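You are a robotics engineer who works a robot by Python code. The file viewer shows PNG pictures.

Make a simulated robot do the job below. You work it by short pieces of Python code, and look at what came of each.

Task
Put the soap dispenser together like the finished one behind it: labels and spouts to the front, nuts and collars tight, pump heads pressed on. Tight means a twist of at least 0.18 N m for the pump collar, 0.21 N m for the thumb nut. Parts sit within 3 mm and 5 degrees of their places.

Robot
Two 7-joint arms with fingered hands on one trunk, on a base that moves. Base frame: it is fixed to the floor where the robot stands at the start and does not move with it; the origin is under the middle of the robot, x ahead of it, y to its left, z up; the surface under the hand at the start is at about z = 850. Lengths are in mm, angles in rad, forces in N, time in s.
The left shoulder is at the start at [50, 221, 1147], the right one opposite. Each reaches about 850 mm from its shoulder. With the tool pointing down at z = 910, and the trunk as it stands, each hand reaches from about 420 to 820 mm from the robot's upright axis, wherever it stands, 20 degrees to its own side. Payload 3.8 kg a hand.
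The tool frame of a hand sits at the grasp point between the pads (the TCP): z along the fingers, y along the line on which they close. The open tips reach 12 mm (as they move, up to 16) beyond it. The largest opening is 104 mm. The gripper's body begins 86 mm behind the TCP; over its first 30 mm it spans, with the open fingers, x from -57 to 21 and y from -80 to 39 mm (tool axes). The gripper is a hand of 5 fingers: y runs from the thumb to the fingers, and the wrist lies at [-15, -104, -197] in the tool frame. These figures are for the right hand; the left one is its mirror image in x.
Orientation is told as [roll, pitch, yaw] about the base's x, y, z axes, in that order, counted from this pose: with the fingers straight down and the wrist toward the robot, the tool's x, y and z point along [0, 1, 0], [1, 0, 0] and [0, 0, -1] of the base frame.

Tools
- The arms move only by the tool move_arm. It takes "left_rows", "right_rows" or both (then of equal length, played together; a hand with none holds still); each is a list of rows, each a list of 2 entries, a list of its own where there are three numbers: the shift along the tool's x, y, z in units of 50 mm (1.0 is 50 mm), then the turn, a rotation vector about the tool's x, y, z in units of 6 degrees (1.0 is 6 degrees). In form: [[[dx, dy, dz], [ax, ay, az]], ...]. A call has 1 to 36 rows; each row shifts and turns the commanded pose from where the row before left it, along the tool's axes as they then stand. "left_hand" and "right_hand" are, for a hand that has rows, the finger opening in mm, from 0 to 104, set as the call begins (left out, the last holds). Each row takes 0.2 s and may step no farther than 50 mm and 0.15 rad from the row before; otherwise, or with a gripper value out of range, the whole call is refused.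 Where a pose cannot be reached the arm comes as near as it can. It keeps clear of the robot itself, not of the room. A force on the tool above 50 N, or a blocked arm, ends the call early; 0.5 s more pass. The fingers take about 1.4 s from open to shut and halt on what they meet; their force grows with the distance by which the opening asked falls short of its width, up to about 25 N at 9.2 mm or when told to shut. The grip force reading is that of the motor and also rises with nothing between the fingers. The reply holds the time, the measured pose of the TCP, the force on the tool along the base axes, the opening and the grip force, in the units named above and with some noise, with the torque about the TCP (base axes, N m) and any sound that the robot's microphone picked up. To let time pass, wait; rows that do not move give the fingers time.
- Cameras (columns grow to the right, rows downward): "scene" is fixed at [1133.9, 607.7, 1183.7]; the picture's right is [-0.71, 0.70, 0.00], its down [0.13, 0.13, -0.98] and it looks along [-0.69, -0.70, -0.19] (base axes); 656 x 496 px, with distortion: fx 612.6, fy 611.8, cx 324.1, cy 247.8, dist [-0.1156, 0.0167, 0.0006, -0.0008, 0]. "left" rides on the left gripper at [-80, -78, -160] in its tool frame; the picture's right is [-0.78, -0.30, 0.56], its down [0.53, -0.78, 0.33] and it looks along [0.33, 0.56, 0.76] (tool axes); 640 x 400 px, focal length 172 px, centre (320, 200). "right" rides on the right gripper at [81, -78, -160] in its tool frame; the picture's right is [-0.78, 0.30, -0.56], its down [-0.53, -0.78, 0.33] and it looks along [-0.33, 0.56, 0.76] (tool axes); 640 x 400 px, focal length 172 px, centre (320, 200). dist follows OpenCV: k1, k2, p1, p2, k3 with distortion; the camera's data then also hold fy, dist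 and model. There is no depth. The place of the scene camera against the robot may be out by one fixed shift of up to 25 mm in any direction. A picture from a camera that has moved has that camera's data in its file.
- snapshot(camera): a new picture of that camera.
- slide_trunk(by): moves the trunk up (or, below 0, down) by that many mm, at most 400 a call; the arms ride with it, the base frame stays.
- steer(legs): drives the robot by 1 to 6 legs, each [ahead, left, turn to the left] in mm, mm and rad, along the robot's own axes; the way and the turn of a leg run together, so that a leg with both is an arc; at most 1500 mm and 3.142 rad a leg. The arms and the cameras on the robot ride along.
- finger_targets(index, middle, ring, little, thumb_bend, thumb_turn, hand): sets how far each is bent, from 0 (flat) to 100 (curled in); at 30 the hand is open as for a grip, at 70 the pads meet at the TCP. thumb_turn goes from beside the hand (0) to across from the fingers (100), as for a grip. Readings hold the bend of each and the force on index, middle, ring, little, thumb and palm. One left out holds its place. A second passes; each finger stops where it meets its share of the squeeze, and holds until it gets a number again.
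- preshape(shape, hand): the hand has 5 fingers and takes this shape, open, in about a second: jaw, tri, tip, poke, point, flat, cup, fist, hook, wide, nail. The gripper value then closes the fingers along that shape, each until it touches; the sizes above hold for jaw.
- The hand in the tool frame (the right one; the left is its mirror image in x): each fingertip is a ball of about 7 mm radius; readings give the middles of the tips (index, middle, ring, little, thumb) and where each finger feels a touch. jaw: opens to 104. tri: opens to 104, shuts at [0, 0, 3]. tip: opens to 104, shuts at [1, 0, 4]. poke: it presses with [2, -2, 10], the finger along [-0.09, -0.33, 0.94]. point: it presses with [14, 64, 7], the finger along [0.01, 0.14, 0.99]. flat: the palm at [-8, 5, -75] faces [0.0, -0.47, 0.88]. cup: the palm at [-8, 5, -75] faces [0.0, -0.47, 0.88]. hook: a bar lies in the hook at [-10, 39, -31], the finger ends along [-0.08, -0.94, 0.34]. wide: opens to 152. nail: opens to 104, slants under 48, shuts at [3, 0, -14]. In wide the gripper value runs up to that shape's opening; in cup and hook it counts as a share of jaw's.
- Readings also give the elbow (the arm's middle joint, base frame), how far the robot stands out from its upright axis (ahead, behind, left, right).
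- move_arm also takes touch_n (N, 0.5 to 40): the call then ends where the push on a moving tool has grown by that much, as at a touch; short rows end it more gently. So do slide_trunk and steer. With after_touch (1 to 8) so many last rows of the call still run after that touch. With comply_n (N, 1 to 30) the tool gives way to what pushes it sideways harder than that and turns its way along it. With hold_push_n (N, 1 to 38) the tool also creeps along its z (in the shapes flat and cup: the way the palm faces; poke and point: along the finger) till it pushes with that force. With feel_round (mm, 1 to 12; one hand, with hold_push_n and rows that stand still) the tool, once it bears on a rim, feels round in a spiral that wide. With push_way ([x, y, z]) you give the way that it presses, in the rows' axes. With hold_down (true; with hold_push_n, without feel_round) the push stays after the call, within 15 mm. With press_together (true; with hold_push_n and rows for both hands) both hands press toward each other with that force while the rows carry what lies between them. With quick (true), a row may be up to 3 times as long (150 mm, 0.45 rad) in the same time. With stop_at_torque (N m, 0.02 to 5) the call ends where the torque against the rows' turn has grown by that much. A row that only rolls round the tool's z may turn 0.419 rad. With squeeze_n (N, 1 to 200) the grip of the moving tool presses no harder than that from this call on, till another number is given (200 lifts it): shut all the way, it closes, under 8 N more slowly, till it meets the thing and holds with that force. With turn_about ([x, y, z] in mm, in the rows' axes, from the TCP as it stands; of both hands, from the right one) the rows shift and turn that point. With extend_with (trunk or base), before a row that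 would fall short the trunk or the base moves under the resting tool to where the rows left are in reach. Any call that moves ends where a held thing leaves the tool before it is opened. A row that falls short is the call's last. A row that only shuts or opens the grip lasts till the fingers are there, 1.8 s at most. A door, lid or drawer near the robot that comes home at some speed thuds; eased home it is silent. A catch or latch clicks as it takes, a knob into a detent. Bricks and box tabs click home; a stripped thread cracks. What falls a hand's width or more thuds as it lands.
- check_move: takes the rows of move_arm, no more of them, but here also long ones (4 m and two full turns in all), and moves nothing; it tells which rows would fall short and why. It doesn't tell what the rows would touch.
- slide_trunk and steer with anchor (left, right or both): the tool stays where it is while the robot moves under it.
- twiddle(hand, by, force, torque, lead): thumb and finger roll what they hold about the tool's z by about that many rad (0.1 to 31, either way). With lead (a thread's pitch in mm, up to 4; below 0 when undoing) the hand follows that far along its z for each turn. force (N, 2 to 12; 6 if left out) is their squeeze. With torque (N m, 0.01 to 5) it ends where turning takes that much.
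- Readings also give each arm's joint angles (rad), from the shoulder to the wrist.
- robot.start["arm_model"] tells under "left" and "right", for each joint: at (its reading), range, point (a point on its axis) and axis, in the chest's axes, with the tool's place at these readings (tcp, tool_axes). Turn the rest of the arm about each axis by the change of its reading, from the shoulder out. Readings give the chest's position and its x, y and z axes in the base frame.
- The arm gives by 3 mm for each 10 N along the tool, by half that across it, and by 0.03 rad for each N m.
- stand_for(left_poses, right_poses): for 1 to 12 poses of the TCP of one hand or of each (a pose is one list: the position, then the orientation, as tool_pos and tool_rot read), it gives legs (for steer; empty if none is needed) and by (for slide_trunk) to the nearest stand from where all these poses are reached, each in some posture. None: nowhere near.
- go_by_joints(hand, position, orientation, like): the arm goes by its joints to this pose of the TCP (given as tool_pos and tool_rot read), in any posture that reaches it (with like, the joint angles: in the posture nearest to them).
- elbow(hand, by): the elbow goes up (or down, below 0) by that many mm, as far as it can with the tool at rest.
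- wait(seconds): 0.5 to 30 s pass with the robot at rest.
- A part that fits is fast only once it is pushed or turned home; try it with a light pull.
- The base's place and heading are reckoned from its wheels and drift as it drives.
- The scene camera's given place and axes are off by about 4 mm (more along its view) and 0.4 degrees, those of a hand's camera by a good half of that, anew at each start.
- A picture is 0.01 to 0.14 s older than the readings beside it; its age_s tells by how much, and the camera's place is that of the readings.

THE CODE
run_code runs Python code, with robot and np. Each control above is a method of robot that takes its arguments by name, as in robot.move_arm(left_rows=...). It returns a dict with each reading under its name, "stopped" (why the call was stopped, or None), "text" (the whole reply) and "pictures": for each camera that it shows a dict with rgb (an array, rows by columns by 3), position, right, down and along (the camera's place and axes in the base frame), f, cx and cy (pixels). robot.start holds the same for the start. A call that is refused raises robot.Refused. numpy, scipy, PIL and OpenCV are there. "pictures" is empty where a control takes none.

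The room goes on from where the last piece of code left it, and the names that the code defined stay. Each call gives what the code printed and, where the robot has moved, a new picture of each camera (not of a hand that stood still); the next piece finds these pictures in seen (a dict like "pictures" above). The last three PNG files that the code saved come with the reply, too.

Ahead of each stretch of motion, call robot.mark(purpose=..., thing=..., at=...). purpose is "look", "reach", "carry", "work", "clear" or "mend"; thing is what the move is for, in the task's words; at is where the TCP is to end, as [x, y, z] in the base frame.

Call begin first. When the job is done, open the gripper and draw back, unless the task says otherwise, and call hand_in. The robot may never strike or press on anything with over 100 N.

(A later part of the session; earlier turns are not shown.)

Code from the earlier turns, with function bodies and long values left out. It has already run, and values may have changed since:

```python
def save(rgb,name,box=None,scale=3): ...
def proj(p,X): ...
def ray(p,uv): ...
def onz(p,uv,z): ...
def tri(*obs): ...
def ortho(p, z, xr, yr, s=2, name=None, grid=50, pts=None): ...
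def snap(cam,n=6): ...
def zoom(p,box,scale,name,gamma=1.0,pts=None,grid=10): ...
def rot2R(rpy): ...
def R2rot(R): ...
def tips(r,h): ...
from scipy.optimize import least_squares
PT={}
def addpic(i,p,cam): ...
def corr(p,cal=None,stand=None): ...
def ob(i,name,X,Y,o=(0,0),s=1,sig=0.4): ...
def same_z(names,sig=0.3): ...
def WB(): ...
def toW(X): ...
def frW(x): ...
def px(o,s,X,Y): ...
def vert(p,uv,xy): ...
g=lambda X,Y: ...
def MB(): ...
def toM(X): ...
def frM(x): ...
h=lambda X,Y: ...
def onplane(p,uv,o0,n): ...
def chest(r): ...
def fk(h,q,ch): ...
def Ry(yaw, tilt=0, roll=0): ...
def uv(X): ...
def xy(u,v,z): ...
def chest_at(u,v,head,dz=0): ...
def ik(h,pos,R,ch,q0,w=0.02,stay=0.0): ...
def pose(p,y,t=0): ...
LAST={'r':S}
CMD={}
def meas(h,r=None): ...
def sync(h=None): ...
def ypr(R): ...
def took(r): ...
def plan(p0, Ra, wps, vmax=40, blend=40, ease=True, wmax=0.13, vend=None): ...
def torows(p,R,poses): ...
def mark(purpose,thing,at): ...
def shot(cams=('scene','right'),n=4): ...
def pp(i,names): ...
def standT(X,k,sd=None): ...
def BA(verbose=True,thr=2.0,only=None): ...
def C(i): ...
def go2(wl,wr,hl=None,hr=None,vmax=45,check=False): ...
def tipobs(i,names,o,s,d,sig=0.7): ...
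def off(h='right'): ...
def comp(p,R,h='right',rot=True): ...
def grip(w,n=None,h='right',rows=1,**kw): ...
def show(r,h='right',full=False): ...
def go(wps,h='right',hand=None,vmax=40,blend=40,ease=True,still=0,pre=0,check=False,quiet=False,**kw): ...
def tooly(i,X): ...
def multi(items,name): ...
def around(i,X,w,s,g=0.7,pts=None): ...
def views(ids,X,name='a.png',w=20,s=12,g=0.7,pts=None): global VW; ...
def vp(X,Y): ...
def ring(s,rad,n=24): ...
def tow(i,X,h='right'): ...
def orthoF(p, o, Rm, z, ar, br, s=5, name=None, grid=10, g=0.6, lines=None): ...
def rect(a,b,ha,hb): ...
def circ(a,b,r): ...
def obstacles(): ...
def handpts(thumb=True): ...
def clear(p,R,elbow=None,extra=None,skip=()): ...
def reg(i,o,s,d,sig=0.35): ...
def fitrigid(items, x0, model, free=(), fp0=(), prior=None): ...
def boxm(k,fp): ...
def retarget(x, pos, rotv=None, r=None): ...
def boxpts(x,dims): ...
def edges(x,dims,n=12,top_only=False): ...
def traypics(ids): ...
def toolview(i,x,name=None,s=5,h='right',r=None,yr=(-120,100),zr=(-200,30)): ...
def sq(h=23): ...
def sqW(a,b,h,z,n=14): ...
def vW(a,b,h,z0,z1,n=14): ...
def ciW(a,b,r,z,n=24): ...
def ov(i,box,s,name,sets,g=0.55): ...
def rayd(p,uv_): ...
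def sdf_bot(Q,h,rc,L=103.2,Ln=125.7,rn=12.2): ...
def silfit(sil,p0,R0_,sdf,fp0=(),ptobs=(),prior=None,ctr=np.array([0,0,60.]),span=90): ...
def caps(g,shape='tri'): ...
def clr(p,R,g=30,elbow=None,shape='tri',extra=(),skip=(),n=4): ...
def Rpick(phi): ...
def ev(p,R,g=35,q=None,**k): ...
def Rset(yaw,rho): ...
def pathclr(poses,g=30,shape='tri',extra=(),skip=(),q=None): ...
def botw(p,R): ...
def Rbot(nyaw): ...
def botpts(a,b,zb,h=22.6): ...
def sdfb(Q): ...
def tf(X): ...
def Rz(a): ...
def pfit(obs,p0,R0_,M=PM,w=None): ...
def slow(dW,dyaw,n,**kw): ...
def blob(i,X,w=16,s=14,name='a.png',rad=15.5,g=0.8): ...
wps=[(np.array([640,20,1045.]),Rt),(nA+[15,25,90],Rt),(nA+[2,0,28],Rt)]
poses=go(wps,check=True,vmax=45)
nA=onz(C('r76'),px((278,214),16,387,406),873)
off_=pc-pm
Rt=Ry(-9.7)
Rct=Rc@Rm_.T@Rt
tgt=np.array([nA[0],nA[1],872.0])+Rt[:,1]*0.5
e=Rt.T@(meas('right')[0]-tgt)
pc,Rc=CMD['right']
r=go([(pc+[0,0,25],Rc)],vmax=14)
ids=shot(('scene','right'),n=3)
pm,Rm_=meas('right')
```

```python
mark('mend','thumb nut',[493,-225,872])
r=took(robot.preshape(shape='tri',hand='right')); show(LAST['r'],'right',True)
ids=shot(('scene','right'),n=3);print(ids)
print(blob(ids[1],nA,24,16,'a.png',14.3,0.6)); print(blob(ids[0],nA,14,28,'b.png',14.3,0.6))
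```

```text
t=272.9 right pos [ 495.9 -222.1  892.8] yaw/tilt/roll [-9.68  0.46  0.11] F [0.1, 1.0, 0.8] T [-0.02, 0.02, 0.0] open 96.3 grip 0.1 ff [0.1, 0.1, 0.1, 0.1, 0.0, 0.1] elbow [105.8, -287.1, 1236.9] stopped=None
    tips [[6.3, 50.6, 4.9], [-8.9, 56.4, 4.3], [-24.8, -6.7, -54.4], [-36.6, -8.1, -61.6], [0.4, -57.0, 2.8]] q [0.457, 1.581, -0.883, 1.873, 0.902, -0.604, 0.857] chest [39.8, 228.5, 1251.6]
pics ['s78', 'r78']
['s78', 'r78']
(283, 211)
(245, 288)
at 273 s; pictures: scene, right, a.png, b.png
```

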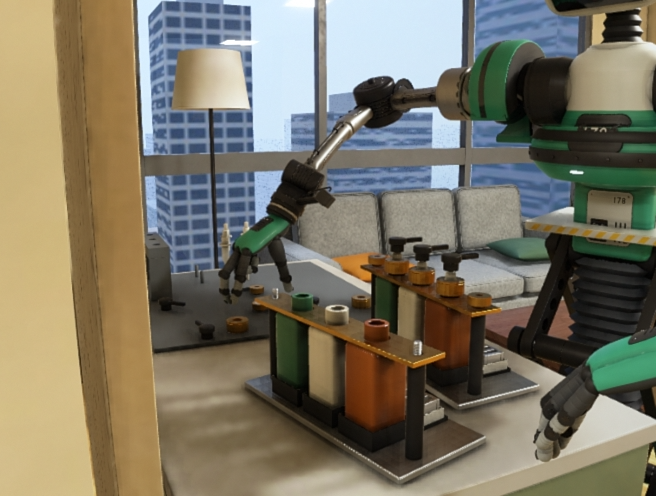

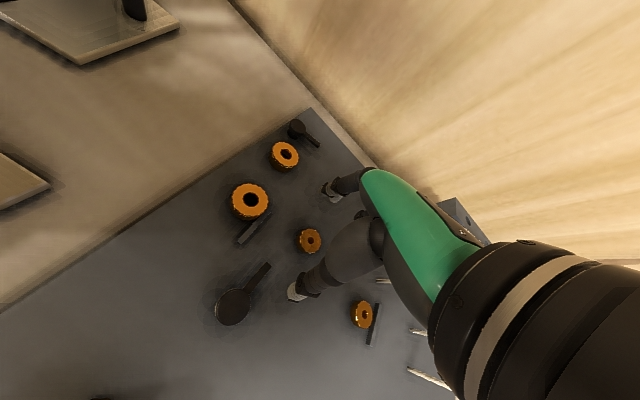

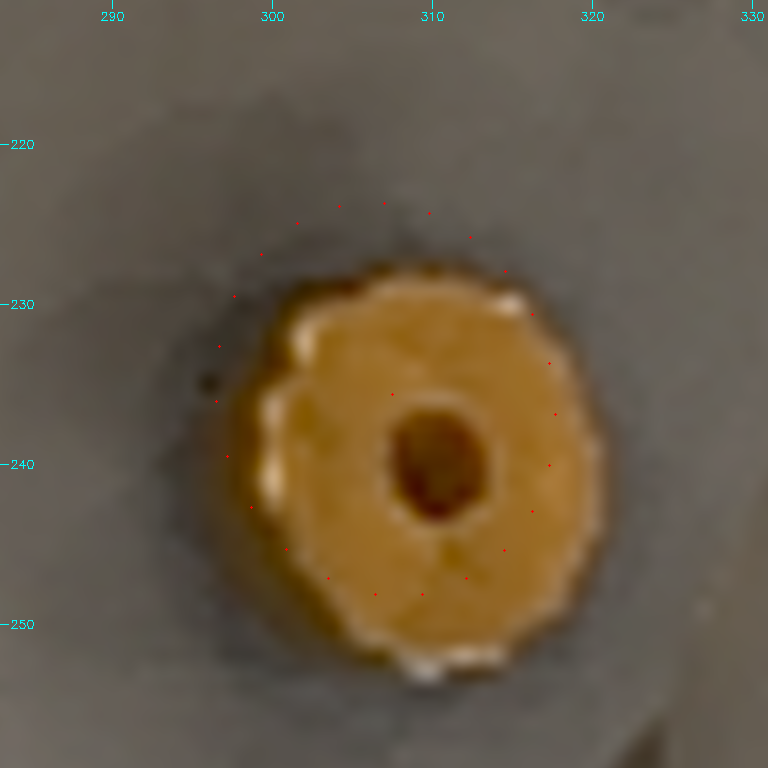

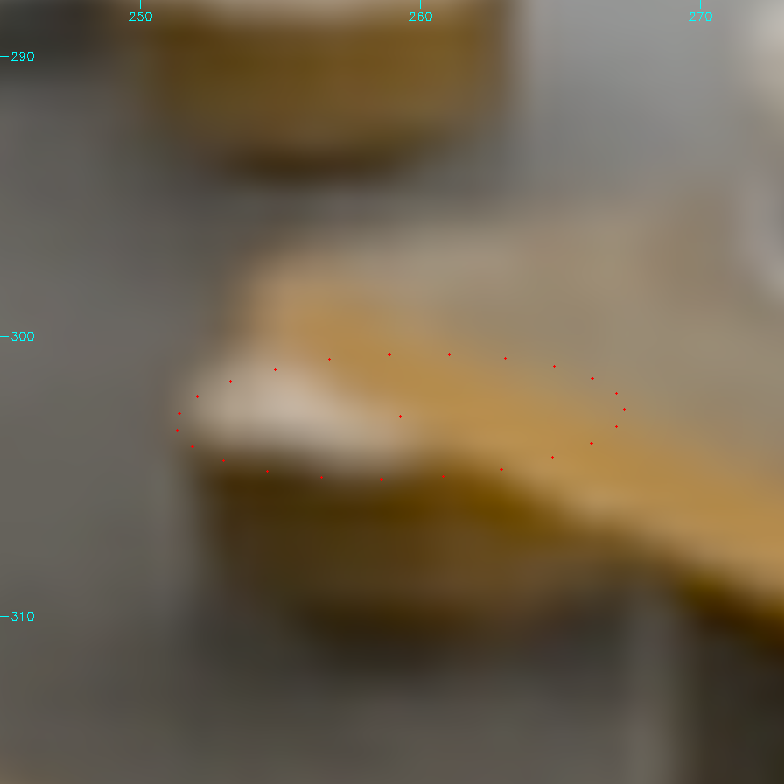

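```python
nA=onz(C('r78'),px((283,211),16,438,462),873); print(nA)
pm,Rm_=meas('right'); pc,Rc=CMD['right']; off_=pc-pm
tgt=np.array([nA[0],nA[1],871.5])+Rm_[:,1]*1.2
r=go([(tgt+off_+[0,0,12],Rc),(tgt+off_+[0,0,1],Rc)],hand=44,pre=2,vmax=8,blend=4,touch_n=4)
e=Rm_.T@(meas('right')[0]-tgt); print(e)
pc,Rc=CMD['right']
if abs(e[0])>1.5 or abs(e[1])>2: r=go([(pc-Rm_@np.array([e[0],e[1],0])*0.7,Rc)],hand=0,squeeze_n=14,vmax=3,ease=False,still=5)
else: r=go([],hand=0,squeeze_n=14,still=6)
show(r,'right',True)
mark('carry','thumb nut',[670.8,34.7,985])
pc,Rc=CMD['right']
r=go([(pc+[0,0,18],Rc)],vmax=8); show(r,'right',True)
ids=shot(('scene','right'),n=3);print(ids)
pm,Rm_=meas('right')
print(blob(ids[1],pm+Rm_@[0,-1.2,-1.5],24,16,'a.png',14.3,0.6)); print(blob(ids[0],pm+Rm_@[0,-1.2,-1.5],24,16,'b.png',14.3,0.6))
```

```text
[ 492.61 -227.54  873.  ]
t=276.4 right pos [ 493.4 -227.1  872. ] yaw/tilt/roll [-9.68  0.46  0.11] F [0.4, -0.3, 0.0] T [0.01, 0.03, -0.01] open 44.6 grip 0.0 ff [0.0, 0.1, 0.0, 0.0, 0.1, 0.0] elbow [108.0, -284.2, 1228.0] stopped=None
    cmd-meas [-0.7  1.1  0.4] [-0.26 -0.13 -0.33] rows 7
[ 0.57 -0.5  -0.5 ]
t=278.7 right pos [ 493.5 -227.3  872.2] yaw/tilt/roll [-9.74  0.34  0.  ] F [0.0, -0.3, 1.1] T [0.02, -0.03, -0.04] open 20.3 grip 9.6 ff [5.0, 3.9, 0.0, 0.0, 8.5, 0.1] elbow [107.0, -285.5, 1229.3] stopped=None
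    {'right_mean force': [-0.11, 0.05, 0.37]}
    cmd-meas [-0.8  1.3  0.2] [-0.12 -0.04 -0.28] rows 6
t=278.7 right pos [ 493.5 -227.3  872.2] yaw/tilt/roll [-9.74  0.34  0.  ] F [0.0, -0.3, 1.1] T [0.02, -0.03, -0.04] open 20.3 grip 9.6 ff [5.0, 3.9, 0.0, 0.0, 8.5, 0.1] elbow [107.0, -285.5, 1229.3] stopped=None
    {'right_mean force': [-0.11, 0.05, 0.37], 'right_touch': [[7.4, 12.1, 3.4], [-7.4, 11.9, 3.8], None, None, [-1.0, -13.8, 2.9]]}
    tips [[8.8, 15.1, 3.7], [-9.0, 17.4, 4.2], [-24.8, -6.9, -63.0], [-35.9, -6.4, -69.7], [0.1, -18.6, 2.6]] q [0.435, 1.553, -0.902, 1.833, 0.86, -0.565, 0.873] chest [39.8, 228.5, 1251.6]
t=280.1 right pos [ 493.1 -226.5  889.3] yaw/tilt/roll [-9.74  0.34  0.  ] F [-0.4, -0.8, -0.9] T [0.01, -0.02, 0.02] open 20.2 grip 9.9 ff [4.6, 4.1, 0.1, 0.1, 8.7, 0.1] elbow [106.4, -285.3, 1241.2] stopped=None
    cmd-meas [-0.4  0.5  1.1] [-0.12 -0.04 -0.28] rows 5
t=280.1 right pos [ 493.1 -226.5  889.3] yaw/tilt/roll [-9.74  0.34  0.  ] F [-0.4, -0.8, -0.9] T [0.01, -0.02, 0.02] open 20.2 grip 9.9 ff [4.6, 4.1, 0.1, 0.1, 8.7, 0.1] elbow [106.4, -285.3, 1241.2] stopped=None
    {'right_touch': [[6.7, 10.6, 4.3], [-8.0, 12.5, 3.2], None, None, [-1.2, -14.6, 3.2]]}
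    tips [[8.8, 15.1, 3.7], [-8.8, 16.9, 3.2], [-25.3, -3.8, -66.2], [-37.6, -5.9, -70.5], [0.1, -18.6, 2.6]] q [0.449, 1.59, -0.885, 1.868, 0.908, -0.586, 0.853] chest [39.9, 228.5, 1251.6]
pics ['s79', 'r79']
['s79', 'r79']
(291, 210)
(235, 268)
at 280 s; pictures: scene, right, a.png, b.png
```

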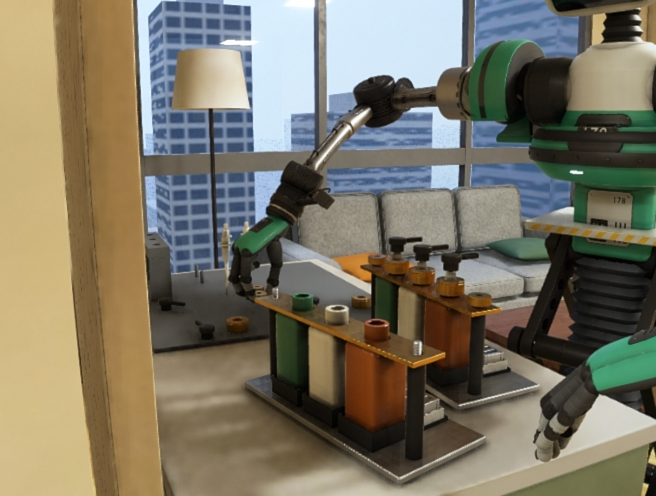

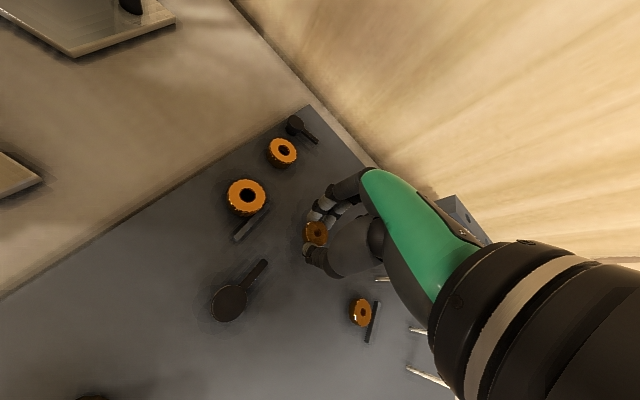

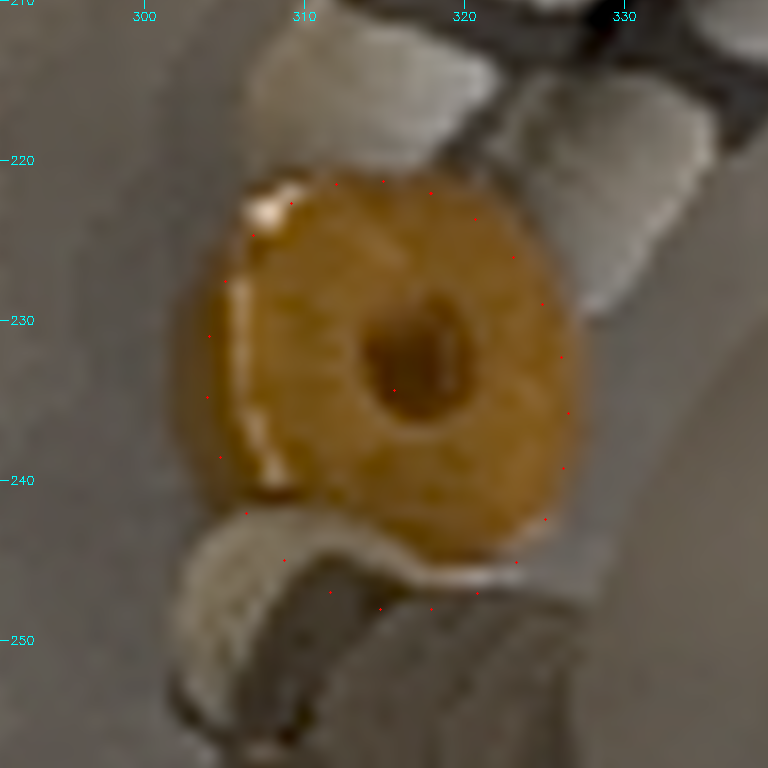

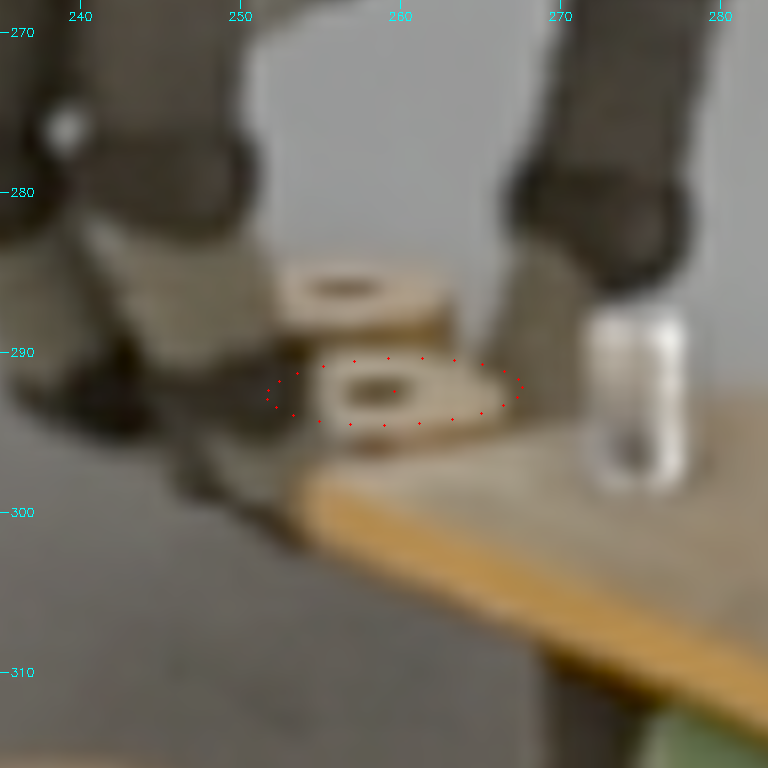

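```python
pm,Rm_=meas('right'); pc,Rc=CMD['right']
post1=np.array([670.9,34.7,981.2])
Rt=Ry(50); Rct=Rc@Rm_.T@Rt
hv=post1+[0,0,20]+Rt[:,1]*0.3
wps=[(pc+[15,25,70],Rc),(np.array([625,-50,1030.]),Ry(30)),(hv+[0,0,20],Rct),(hv+[-0.5,0.5,1],Rct)]
poses=go(wps,check=True,vmax=35); pathclr(poses,18,skip=('nutA',))
r=go(wps,vmax=35,blend=25); show(r,'right',True); print(r["right joints allow a turn about the tool's z of"])
ids=shot(('scene','right','left'),n=3);print(ids)
pm,Rm_=meas('right')
print(blob(ids[1],pm+Rm_@[0,-0.3,-1.5],24,16,'a.png',14.3,0.6)); print(blob(ids[0],pm+Rm_@[0,-0.3,5],28,16,'b.png',14.3,0.6)); print(blob(ids[2],pm+Rm_@[0,-0.3,5],20,20,'c.png',14.3,0.6))
```

```text
14 every row is in reach
margin 0.56 [('post1', 12), ('greenN', 19), ('green', 28), ('mat', 32), ('colB', 45), ('colA', 59), ('headC', 59)]
t=283.5 right pos [ 671.5   36.3 1001.9] yaw/tilt/roll [49.85 -0.06 -0.06] F [0.3, -0.6, -0.9] T [-0.02, 0.03, 0.01] open 19.8 grip 14.2 ff [7.4, 5.6, 0.0, 0.0, 12.1, 0.0] elbow [303.9, -152.2, 1143.2] stopped=None
    cmd-meas [-0.9 -0.9  0.3] [-0.13  0.04 -0.12] rows 14
t=283.5 right pos [ 671.5   36.3 1001.9] yaw/tilt/roll [49.85 -0.06 -0.06] F [0.3, -0.6, -0.9] T [-0.02, 0.03, 0.01] open 19.8 grip 14.2 ff [7.4, 5.6, 0.0, 0.0, 12.1, 0.0] elbow [303.9, -152.2, 1143.2] stopped=None
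    {'right_touch': [[8.0, 10.6, 3.6], [-7.6, 12.0, 2.3], None, None, [-0.8, -13.5, 2.6]]}
    tips [[8.8, 15.1, 3.7], [-8.8, 16.9, 3.2], [-25.3, -3.8, -66.2], [-37.6, -5.9, -70.5], [1.2, -18.8, 2.9]] q [1.096, 0.637, -0.824, 1.237, 1.337, -1.218, -0.513] chest [39.8, 228.6, 1251.9]
[2.618, -0.698]
pics ['s80', 'r80', 'l80']
['s80', 'r80', 'l80']
(292, 207)
(247, 248)
(227, 13)
at 283 s; pictures: scene, right, a.png, b.png, c.png
```

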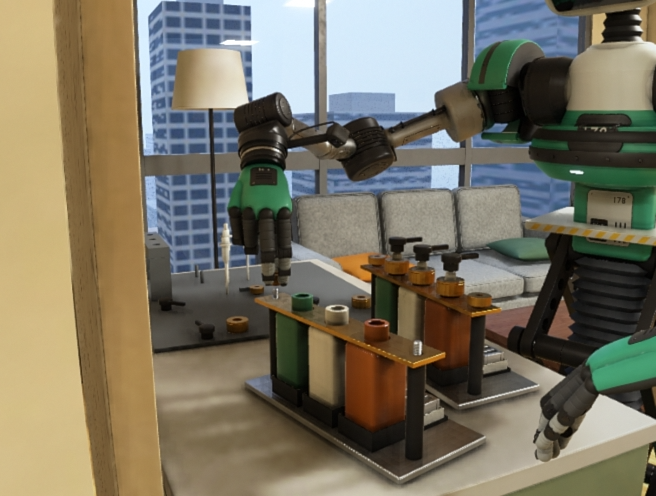

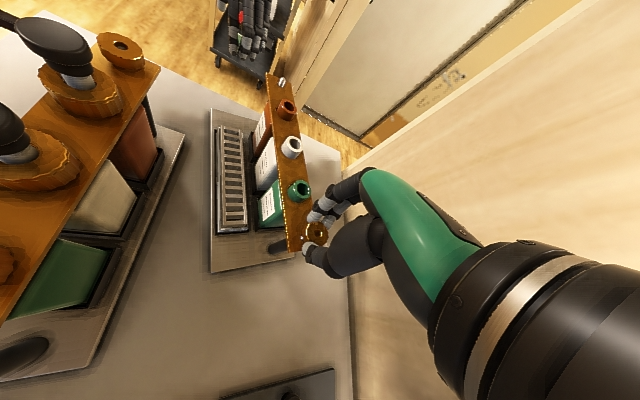

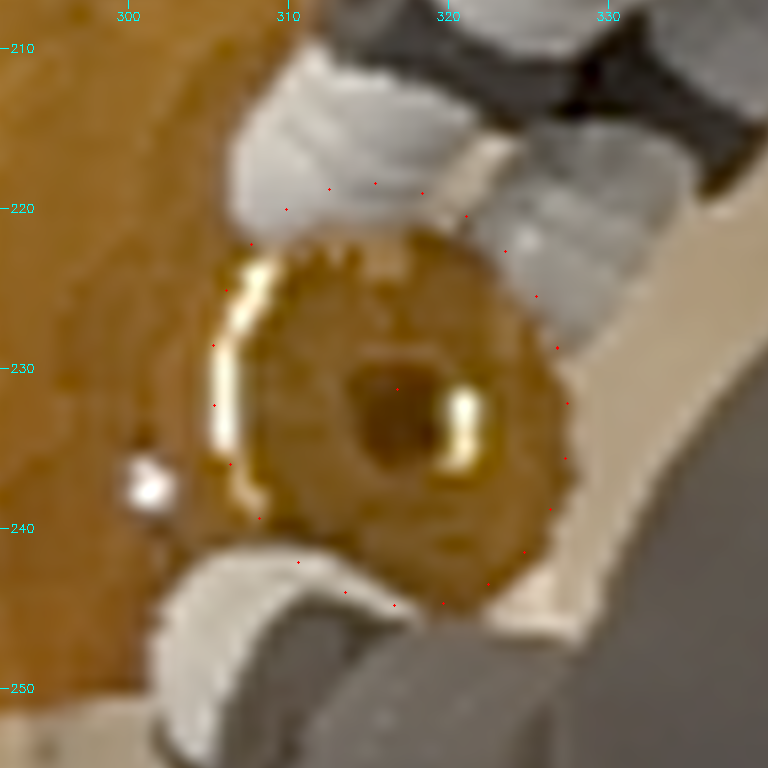

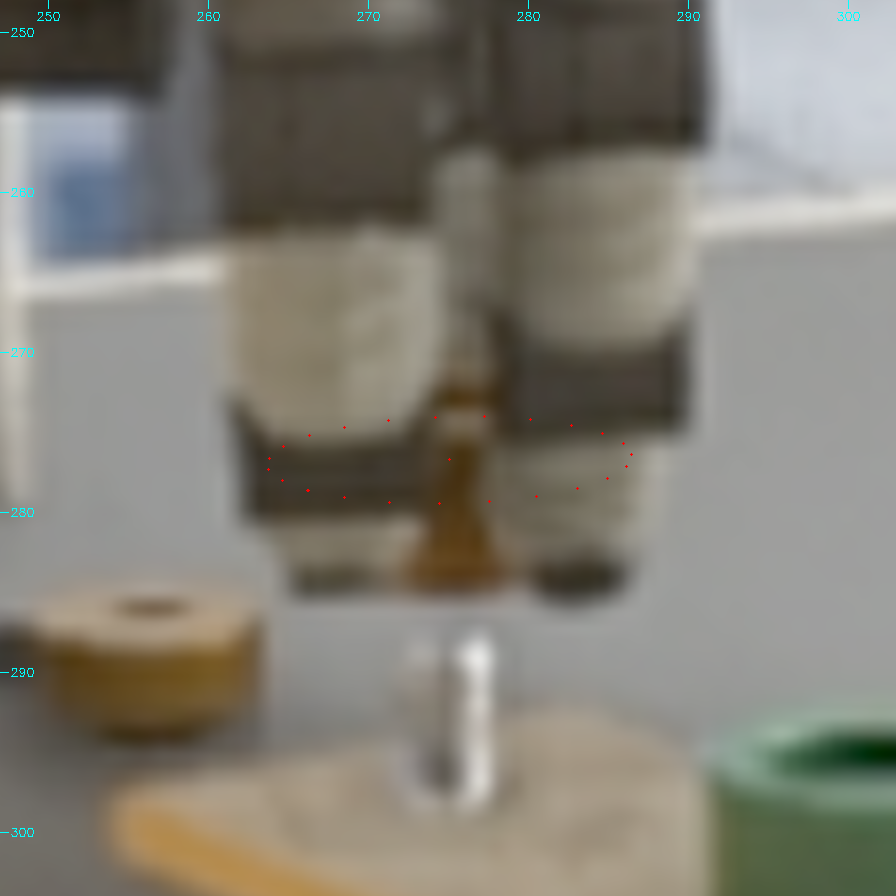

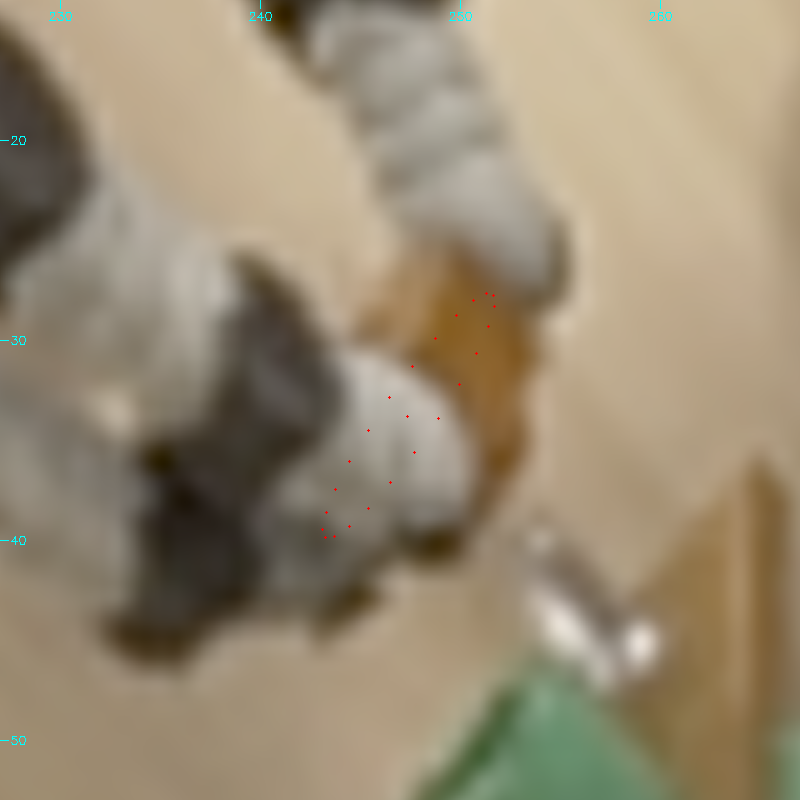

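```python
pm,Rm_=meas('right')
def ringfit(items,p0,n0,rad,ctr_obs=(),prior=0.0):
    # items: (id,origin,scale,[(X,Y)..],radius,depth) points on a circle at 'depth' below the top centre
    n0=np.array(n0,float); a0=np.cross(n0,[1,0,0]); a0/=np.linalg.norm(a0); b0=np.cross(n0,a0)
    def f(x):
        p=p0+x[:3]; n=n0+a0*x[3]+b0*x[4]; n/=np.linalg.norm(n); out=[]
        for i,o_,s_,L,rr,dep in items:
            c=p-n*dep
            for P_ in L:
                o,d=rayd(C(i),px(o_,s_,*P_)); X=o+d*((c-o)@n)/(d@n); out.append(np.linalg.norm(X-c)-(rr if rr else x[5]))
        for i,o_,s_,P_,dep in ctr_obs:
            o,d=rayd(C(i),px(o_,s_,*P_)); out+=list(1.5*np.cross(p-n*dep-o,d))
        out+=[prior*x[3],prior*x[4],0.5*(x[5]-rad)]
        return np.array(out)
    x=least_squares(f,np.r_[np.zeros(5),rad],x_scale=[1,1,1,.05,.05,1]).x
    n=n0+a0*x[3]+b0*x[4]; n/=np.linalg.norm(n); print('res',f(x).round(1),'rad',x[5].round(1))
    return p0+x[:3],n
pN,nN=ringfit([('r80',(292,207),16,[(215,400),(250,275),(330,232),(420,228),(500,275),(550,350),(574,440),(570,520),(520,580),(455,615),(235,500)],None,0)],pm+[0,0,1.5],[0,0,1.],14.3,[('r80',(292,207),16,(402,414),0),('s80',(247,248),16,(466,397),0),('l80',(227,13),20,(385,335),0)],prior=3)
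print(pN,nN,'tool',Rm_.T@(pN-pm),Rm_.T@nN,'bottom',pN-14*nN)
PT['nG']=frW(np.array([0.3,-66,126.2]));PT['nC']=frW(np.array([0.3,0,126.2]));PT['nO']=frW(np.array([0.3,66,126.2]))
ov('r80',(265,65,335,215),7,'a.png',[np.vstack([ciW(0.3,b,12.2,126.2) for b in(-66,0,66)]+[PT['post2'][None]])],g=0.8)
```

```text
res [-1.6 -0.5 -0.4  0.4  0.5  0.2  0.5  1.2  0.5  0.2 -1.2 -0.2 -1.8 -0.2  1.8 -0.8 -2.2  1.3  0.7 -3.1  0.4  0.5 -0.4] rad 13.6
[ 670.23   34.57 1002.7 ] [-0.16  0.13  0.98] tool [-0.14 -2.14 -0.8 ] [ 0.21 -0.01 -0.98] bottom [672.52  32.8  989.  ]
at 283 s; pictures: a.png
```

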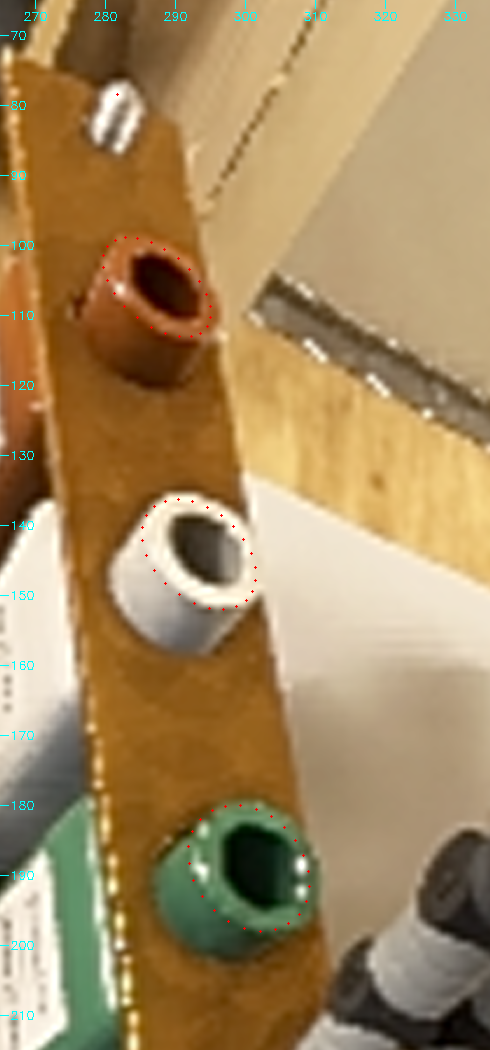

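```python
pc,Rc=CMD['right']
r=go([(pc+[0.6,0.3,-3],Rc),(pc+[0.6,0.3,-20],Rc)],vmax=2.5,blend=1,ease=False,touch_n=3); show(r,'right',True)
ids=shot(('scene','right','left'),n=3);print(ids)
pm,Rm_=meas('right')
zoom(C(ids[1]),(292,207,340,255),16,'a.png',gamma=0.6); zoom(C(ids[0]),(247,255,303,311),16,'b.png',gamma=0.6); zoom(C(ids[2]),(230,16,270,56),20,'c.png',gamma=0.6)
```

```text
t=285.0 right pos [670.7  34.7 995.8] yaw/tilt/roll [49.85 -0.06 -0.06] F [-0.2, 0.4, 0.2] T [0.0, 0.02, -0.01] open 20.6 grip 14.0 ff [7.3, 5.7, 0.1, 0.0, 12.1, 0.1] elbow [303.2, -149.2, 1140.2] stopped=stopped in row 5 (right hand): the force on the tool changed by as much as was asked; the commanded pose now lies on the row's line, as far along as the tool got
    cmd-meas [0.5 1.  0. ] [-0.13  0.04 -0.12] rows 9
t=285.0 right pos [670.7  34.7 995.8] yaw/tilt/roll [49.85 -0.06 -0.06] F [-0.2, 0.4, 0.2] T [0.0, 0.02, -0.01] open 20.6 grip 14.0 ff [7.3, 5.7, 0.1, 0.0, 12.1, 0.1] elbow [303.2, -149.2, 1140.2] stopped=stopped in row 5 (right hand): the force on the tool changed by as much as was asked; the commanded pose now lies on the row's line, as far along as the tool got
    {'right_touch': [[5.4, 9.5, 4.1], [-8.7, 11.5, 2.6], None, None, [-2.0, -14.5, 3.6]]}
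    tips [[8.5, 13.9, 3.5], [-8.8, 16.9, 3.2], [-25.3, -3.8, -66.2], [-37.6, -5.9, -70.5], [-1.0, -18.6, 3.0]] q [1.089, 0.632, -0.822, 1.225, 1.333, -1.211, -0.522] chest [40.0, 228.6, 1251.9]
pics ['s81', 'r81', 'l81']
['s81', 'r81', 'l81']
at 285 s; pictures: scene, right, a.png, b.png, c.png
```

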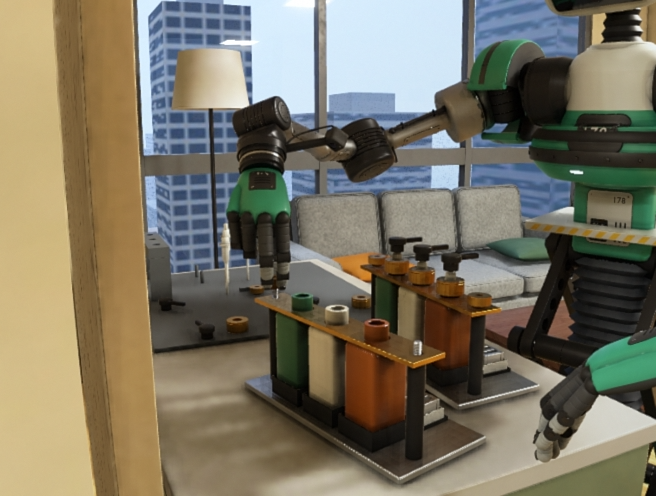

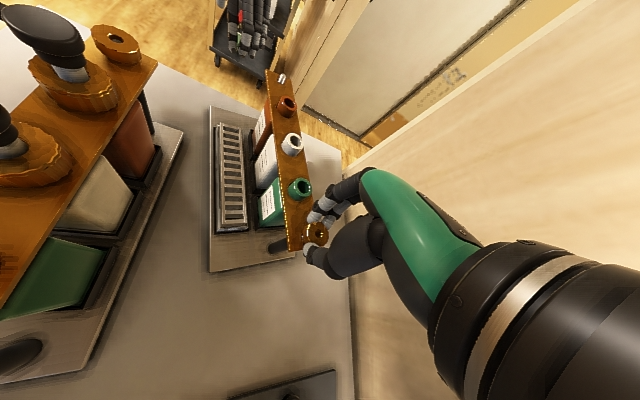

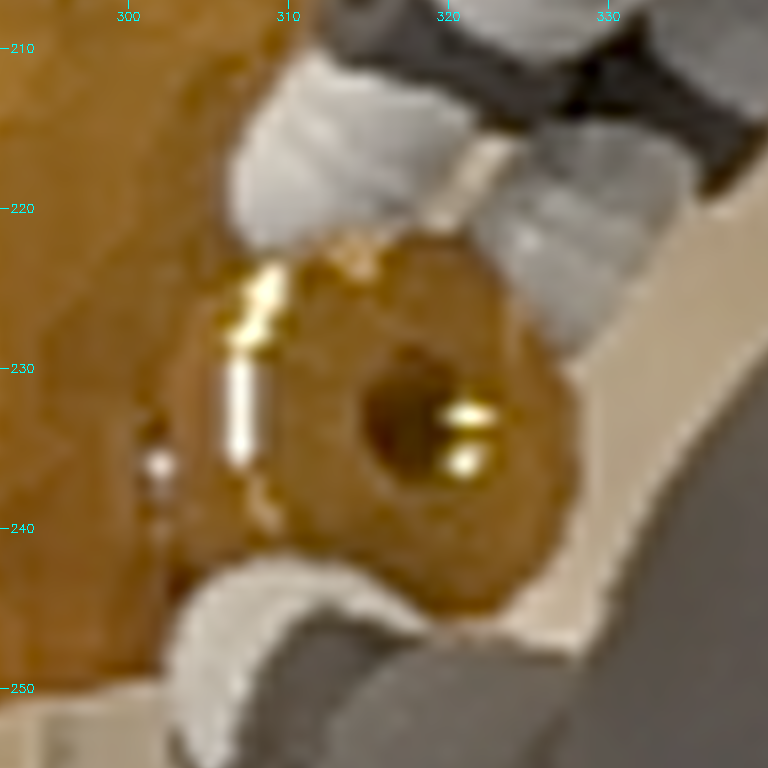

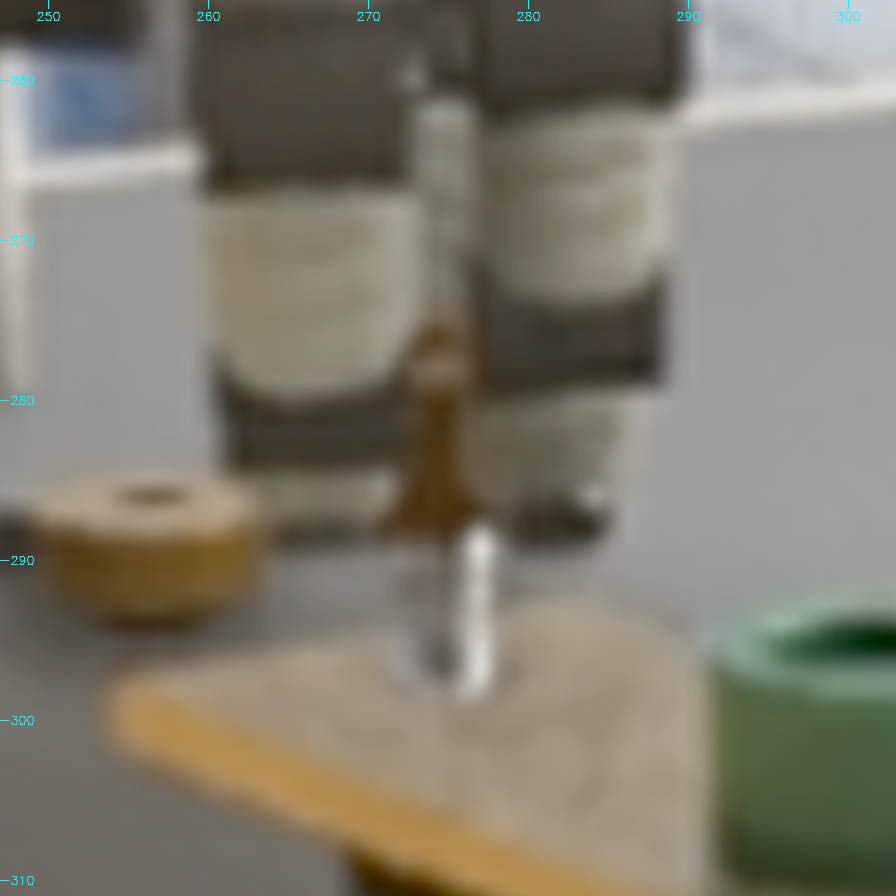

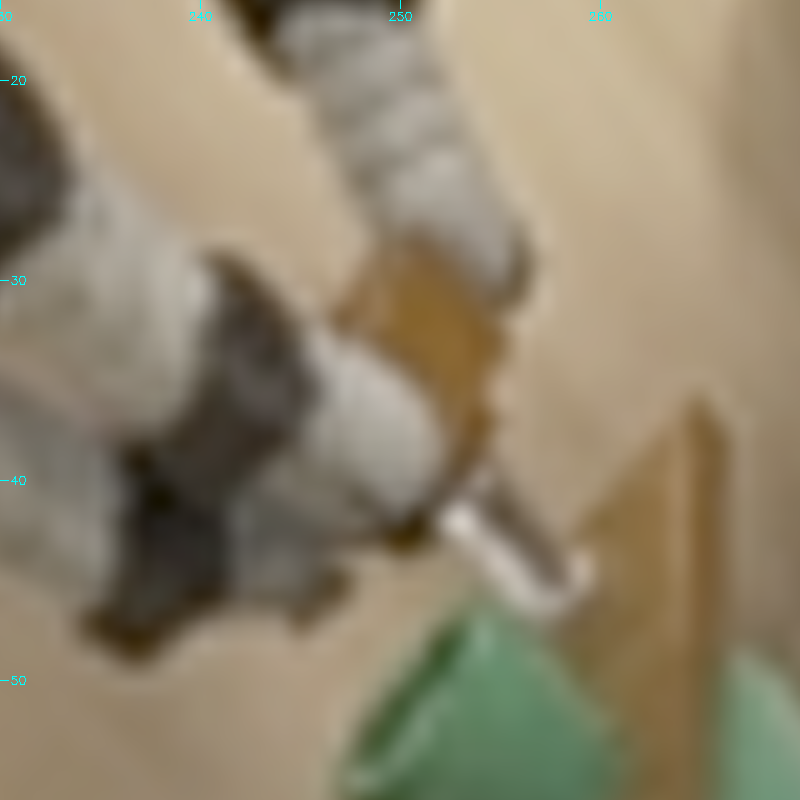

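```python
mark('work','thumb nut',[670.9,34.7,984])
r=go([],still=3,hold_push_n=6,feel_round=3); show(r,'right',True); print([l for l in r['text'].split('\n') if not l.startswith(('left_','right_'))])
ids=shot(('scene','right','left'),n=3);print(ids)
zoom(C(ids[1]),(292,207,340,255),16,'a.png',gamma=0.6); zoom(C(ids[0]),(247,255,303,311),16,'b.png',gamma=0.6); zoom(C(ids[2]),(230,16,270,56),20,'c.png',gamma=0.6)
```

```text
t=288.2 right pos [672.   36.8 988.7] yaw/tilt/roll [49.85 -0.06 -0.06] F [-1.6, 1.7, 1.2] T [0.02, 0.04, -0.02] open 20.8 grip 14.8 ff [8.0, 5.5, 0.1, 0.0, 12.5, 0.0] elbow [302.8, -145.0, 1134.5] stopped=stopped in row 3 (right hand): it sank and bears again, or is held from two sides; the commanded pose is now the measured one
    {'right_mean force': [-0.26, 0.31, 2.41]}
    cmd-meas [0. 0. 0.] [0. 0. 0.] rows 3
t=288.2 right pos [672.   36.8 988.7] yaw/tilt/roll [49.85 -0.06 -0.06] F [-1.6, 1.7, 1.2] T [0.02, 0.04, -0.02] open 20.8 grip 14.8 ff [8.0, 5.5, 0.1, 0.0, 12.5, 0.0] elbow [302.8, -145.0, 1134.5] stopped=stopped in row 3 (right hand): it sank and bears again, or is held from two sides; the commanded pose is now the measured one
    {'right_mean force': [-0.26, 0.31, 2.41], 'right_touch': [[7.1, 11.0, 3.9], [-8.5, 12.4, 3.2], None, None, [-0.8, -13.4, 2.4]], 'the right tool went since the first touch': [0.0, 0.9, -7.1]}
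    tips [[8.5, 13.9, 3.5], [-9.2, 15.7, 2.6], [-25.3, -3.8, -66.2], [-37.6, -5.9, -70.5], [0.7, -18.7, 3.3]] q [1.075, 0.628, -0.822, 1.22, 1.328, -1.199, -0.529] chest [39.3, 228.9, 1251.9]
['t: 288.2', "right joints allow a turn about the tool's z of: [2.618, -0.698]", 'the right tool went since the first touch: [0.0, 0.9, -7.1]', 'trunk travel left (down, up): [-322.0, 134.0]', 'robot x, y, heading: [54.1, 231.6, -0.003]', 'stands out: [678.0, 363.0, 406.0, 452.0]', 'chest position: [39.3, 228.9, 1251.9]', 'chest axes: [[0.9988, -0.0009, -0.0489], [0.0009, 1.0, -0.0002], [0.0489, 0.0002, 0.9988]]', 'stopped in row 3 (right hand): it sank and bears again, or is held from two sides; the commanded pose is now the measured one']
pics ['s82', 'r82', 'l82']
['s82', 'r82', 'l82']
at 288 s; pictures: scene, right, a.png, b.png, c.png
```

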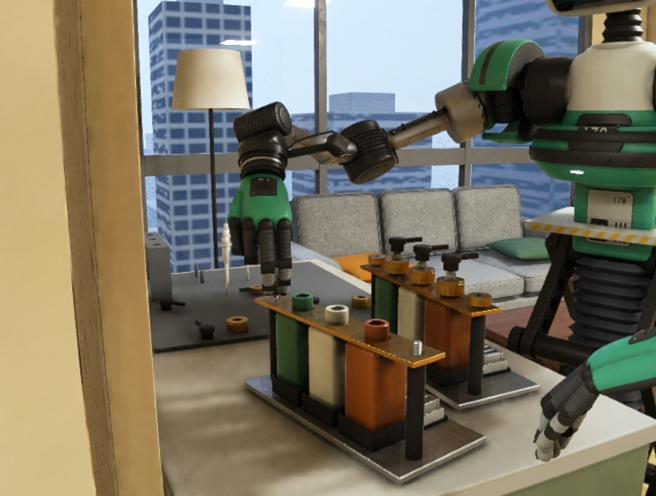

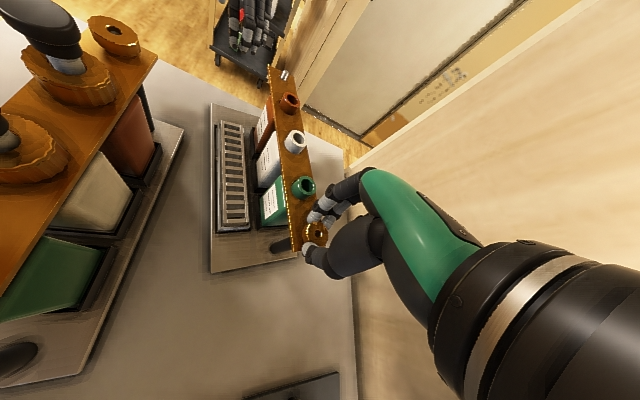

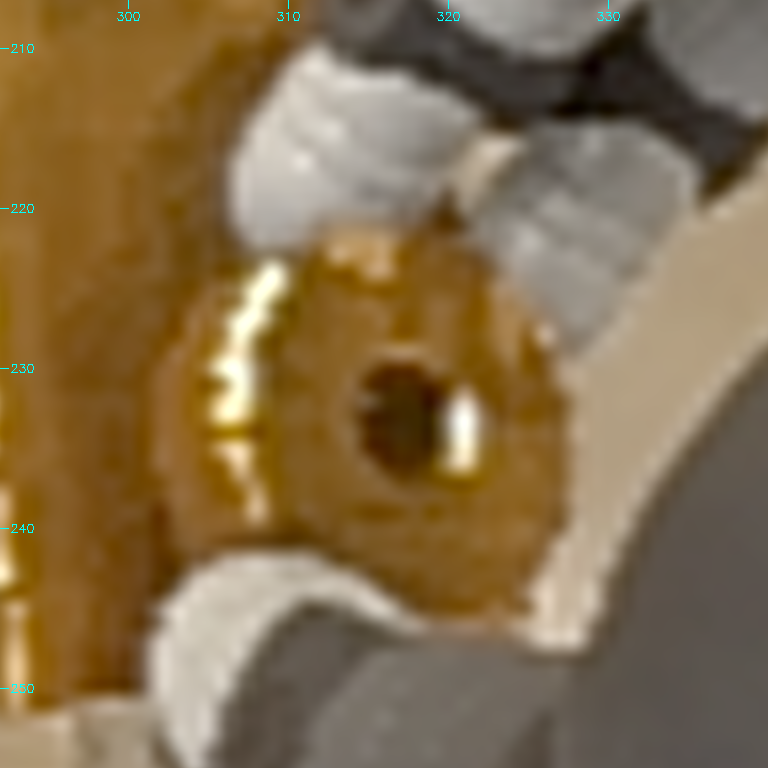

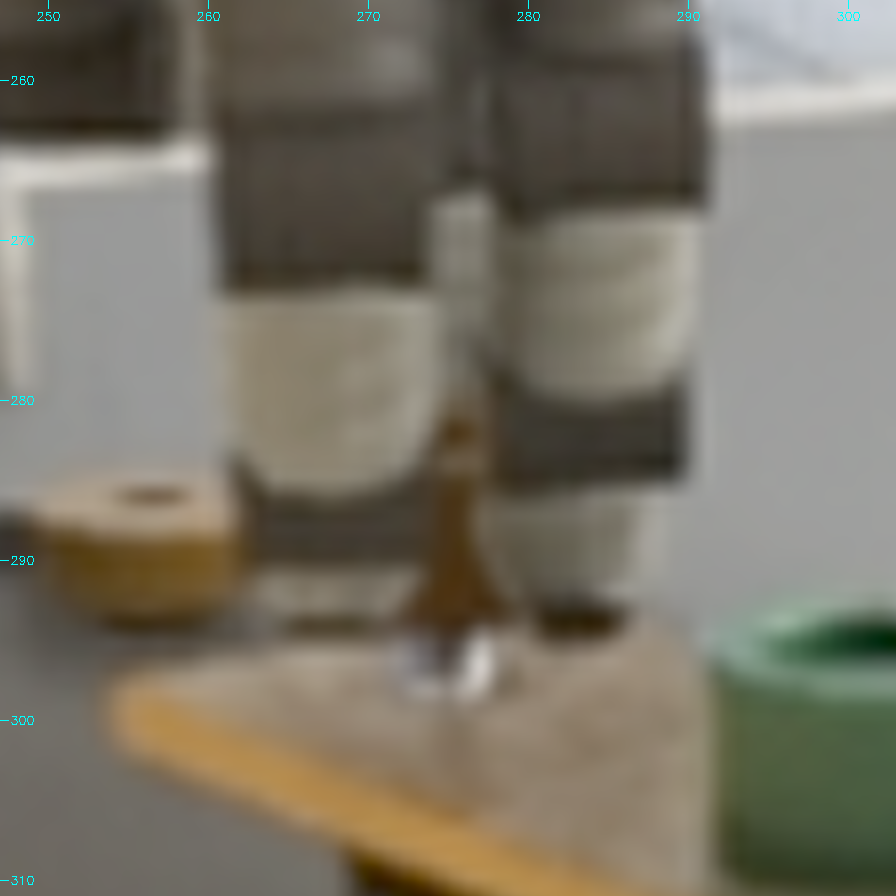

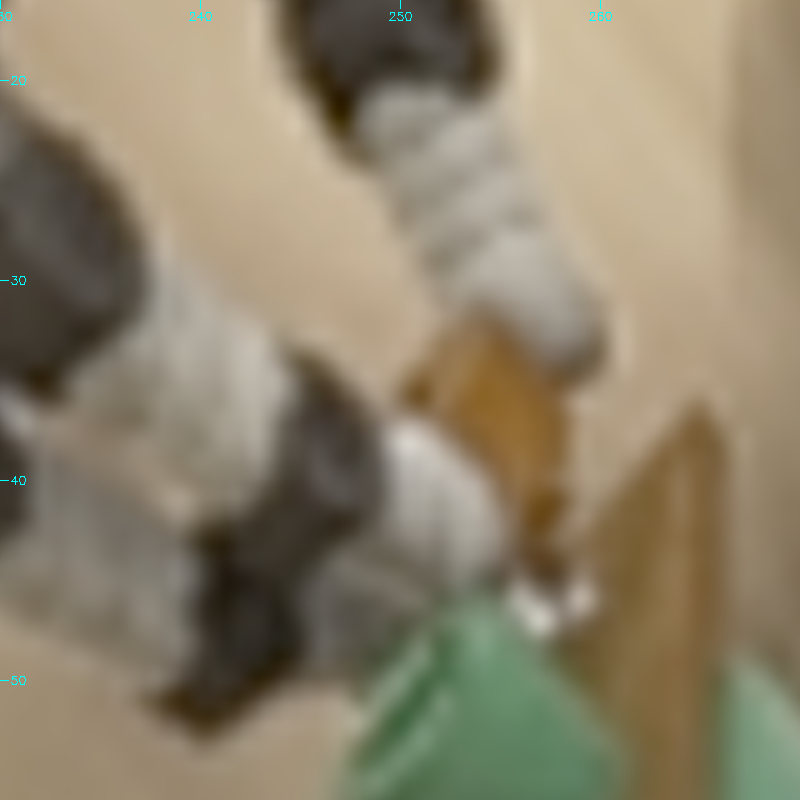

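```python
def extra(r): return [l for l in r['text'].split('\n') if not l.startswith(('left_','right_','trunk','robot x','stands','chest','t:'))]
def turn(deg,step,about,**kw):
    n=int(np.ceil(abs(deg)/step)); a=deg/n
    rows=[[[0,0,0],[0,0,a/6.]] for _ in range(n)]
    r=took(robot.move_arm(right_rows=rows,turn_about=[float(v) for v in about],**kw)); r=LAST['r']; sync('right'); show(r,'right'); print(extra(r)); return r
r=turn(75,15,[-0.4,-1.9,0],hold_push_n=3,stop_at_torque=0.15); show(r,'right',True)
ids=shot(('scene','right','left'),n=3);print(ids)
zoom(C(ids[1]),(292,207,340,255),16,'a.png',gamma=0.6); zoom(C(ids[0]),(247,255,303,311),16,'b.png',gamma=0.6); zoom(C(ids[2]),(230,16,270,56),20,'c.png',gamma=0.6)
```

```text
t=289.6 right pos [673.6  37.2 988.1] yaw/tilt/roll [-25.27  -0.4    0.29] F [0.2, 2.7, 3.2] T [0.05, 0.11, 0.01] open 20.9 grip 13.4 ff [7.5, 5.3, 0.0, 0.1, 13.0, 0.1] elbow [307.9, -123.3, 1118.6] stopped=None
["right joints allow a turn about the tool's z of: [1.396, -1.92]"]
t=289.6 right pos [673.6  37.2 988.1] yaw/tilt/roll [-25.27  -0.4    0.29] F [0.2, 2.7, 3.2] T [0.05, 0.11, 0.01] open 20.9 grip 13.4 ff [7.5, 5.3, 0.0, 0.1, 13.0, 0.1] elbow [307.9, -123.3, 1118.6] stopped=None
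    {'right_touch': [[5.9, 9.7, 4.0], [-7.9, 12.4, 4.1], None, None, [-1.7, -13.5, 3.4]]}
    tips [[9.0, 13.9, 3.0], [-9.2, 15.7, 2.6], [-25.3, -3.8, -66.2], [-37.6, -5.9, -70.5], [0.8, -19.3, 3.5]] q [1.031, 0.538, -0.902, 1.482, 0.443, -1.52, 1.086] chest [41.1, 228.7, 1252.6]
pics ['s83', 'r83', 'l83']
['s83', 'r83', 'l83']
at 290 s; pictures: scene, right, a.png, b.png, c.png
```

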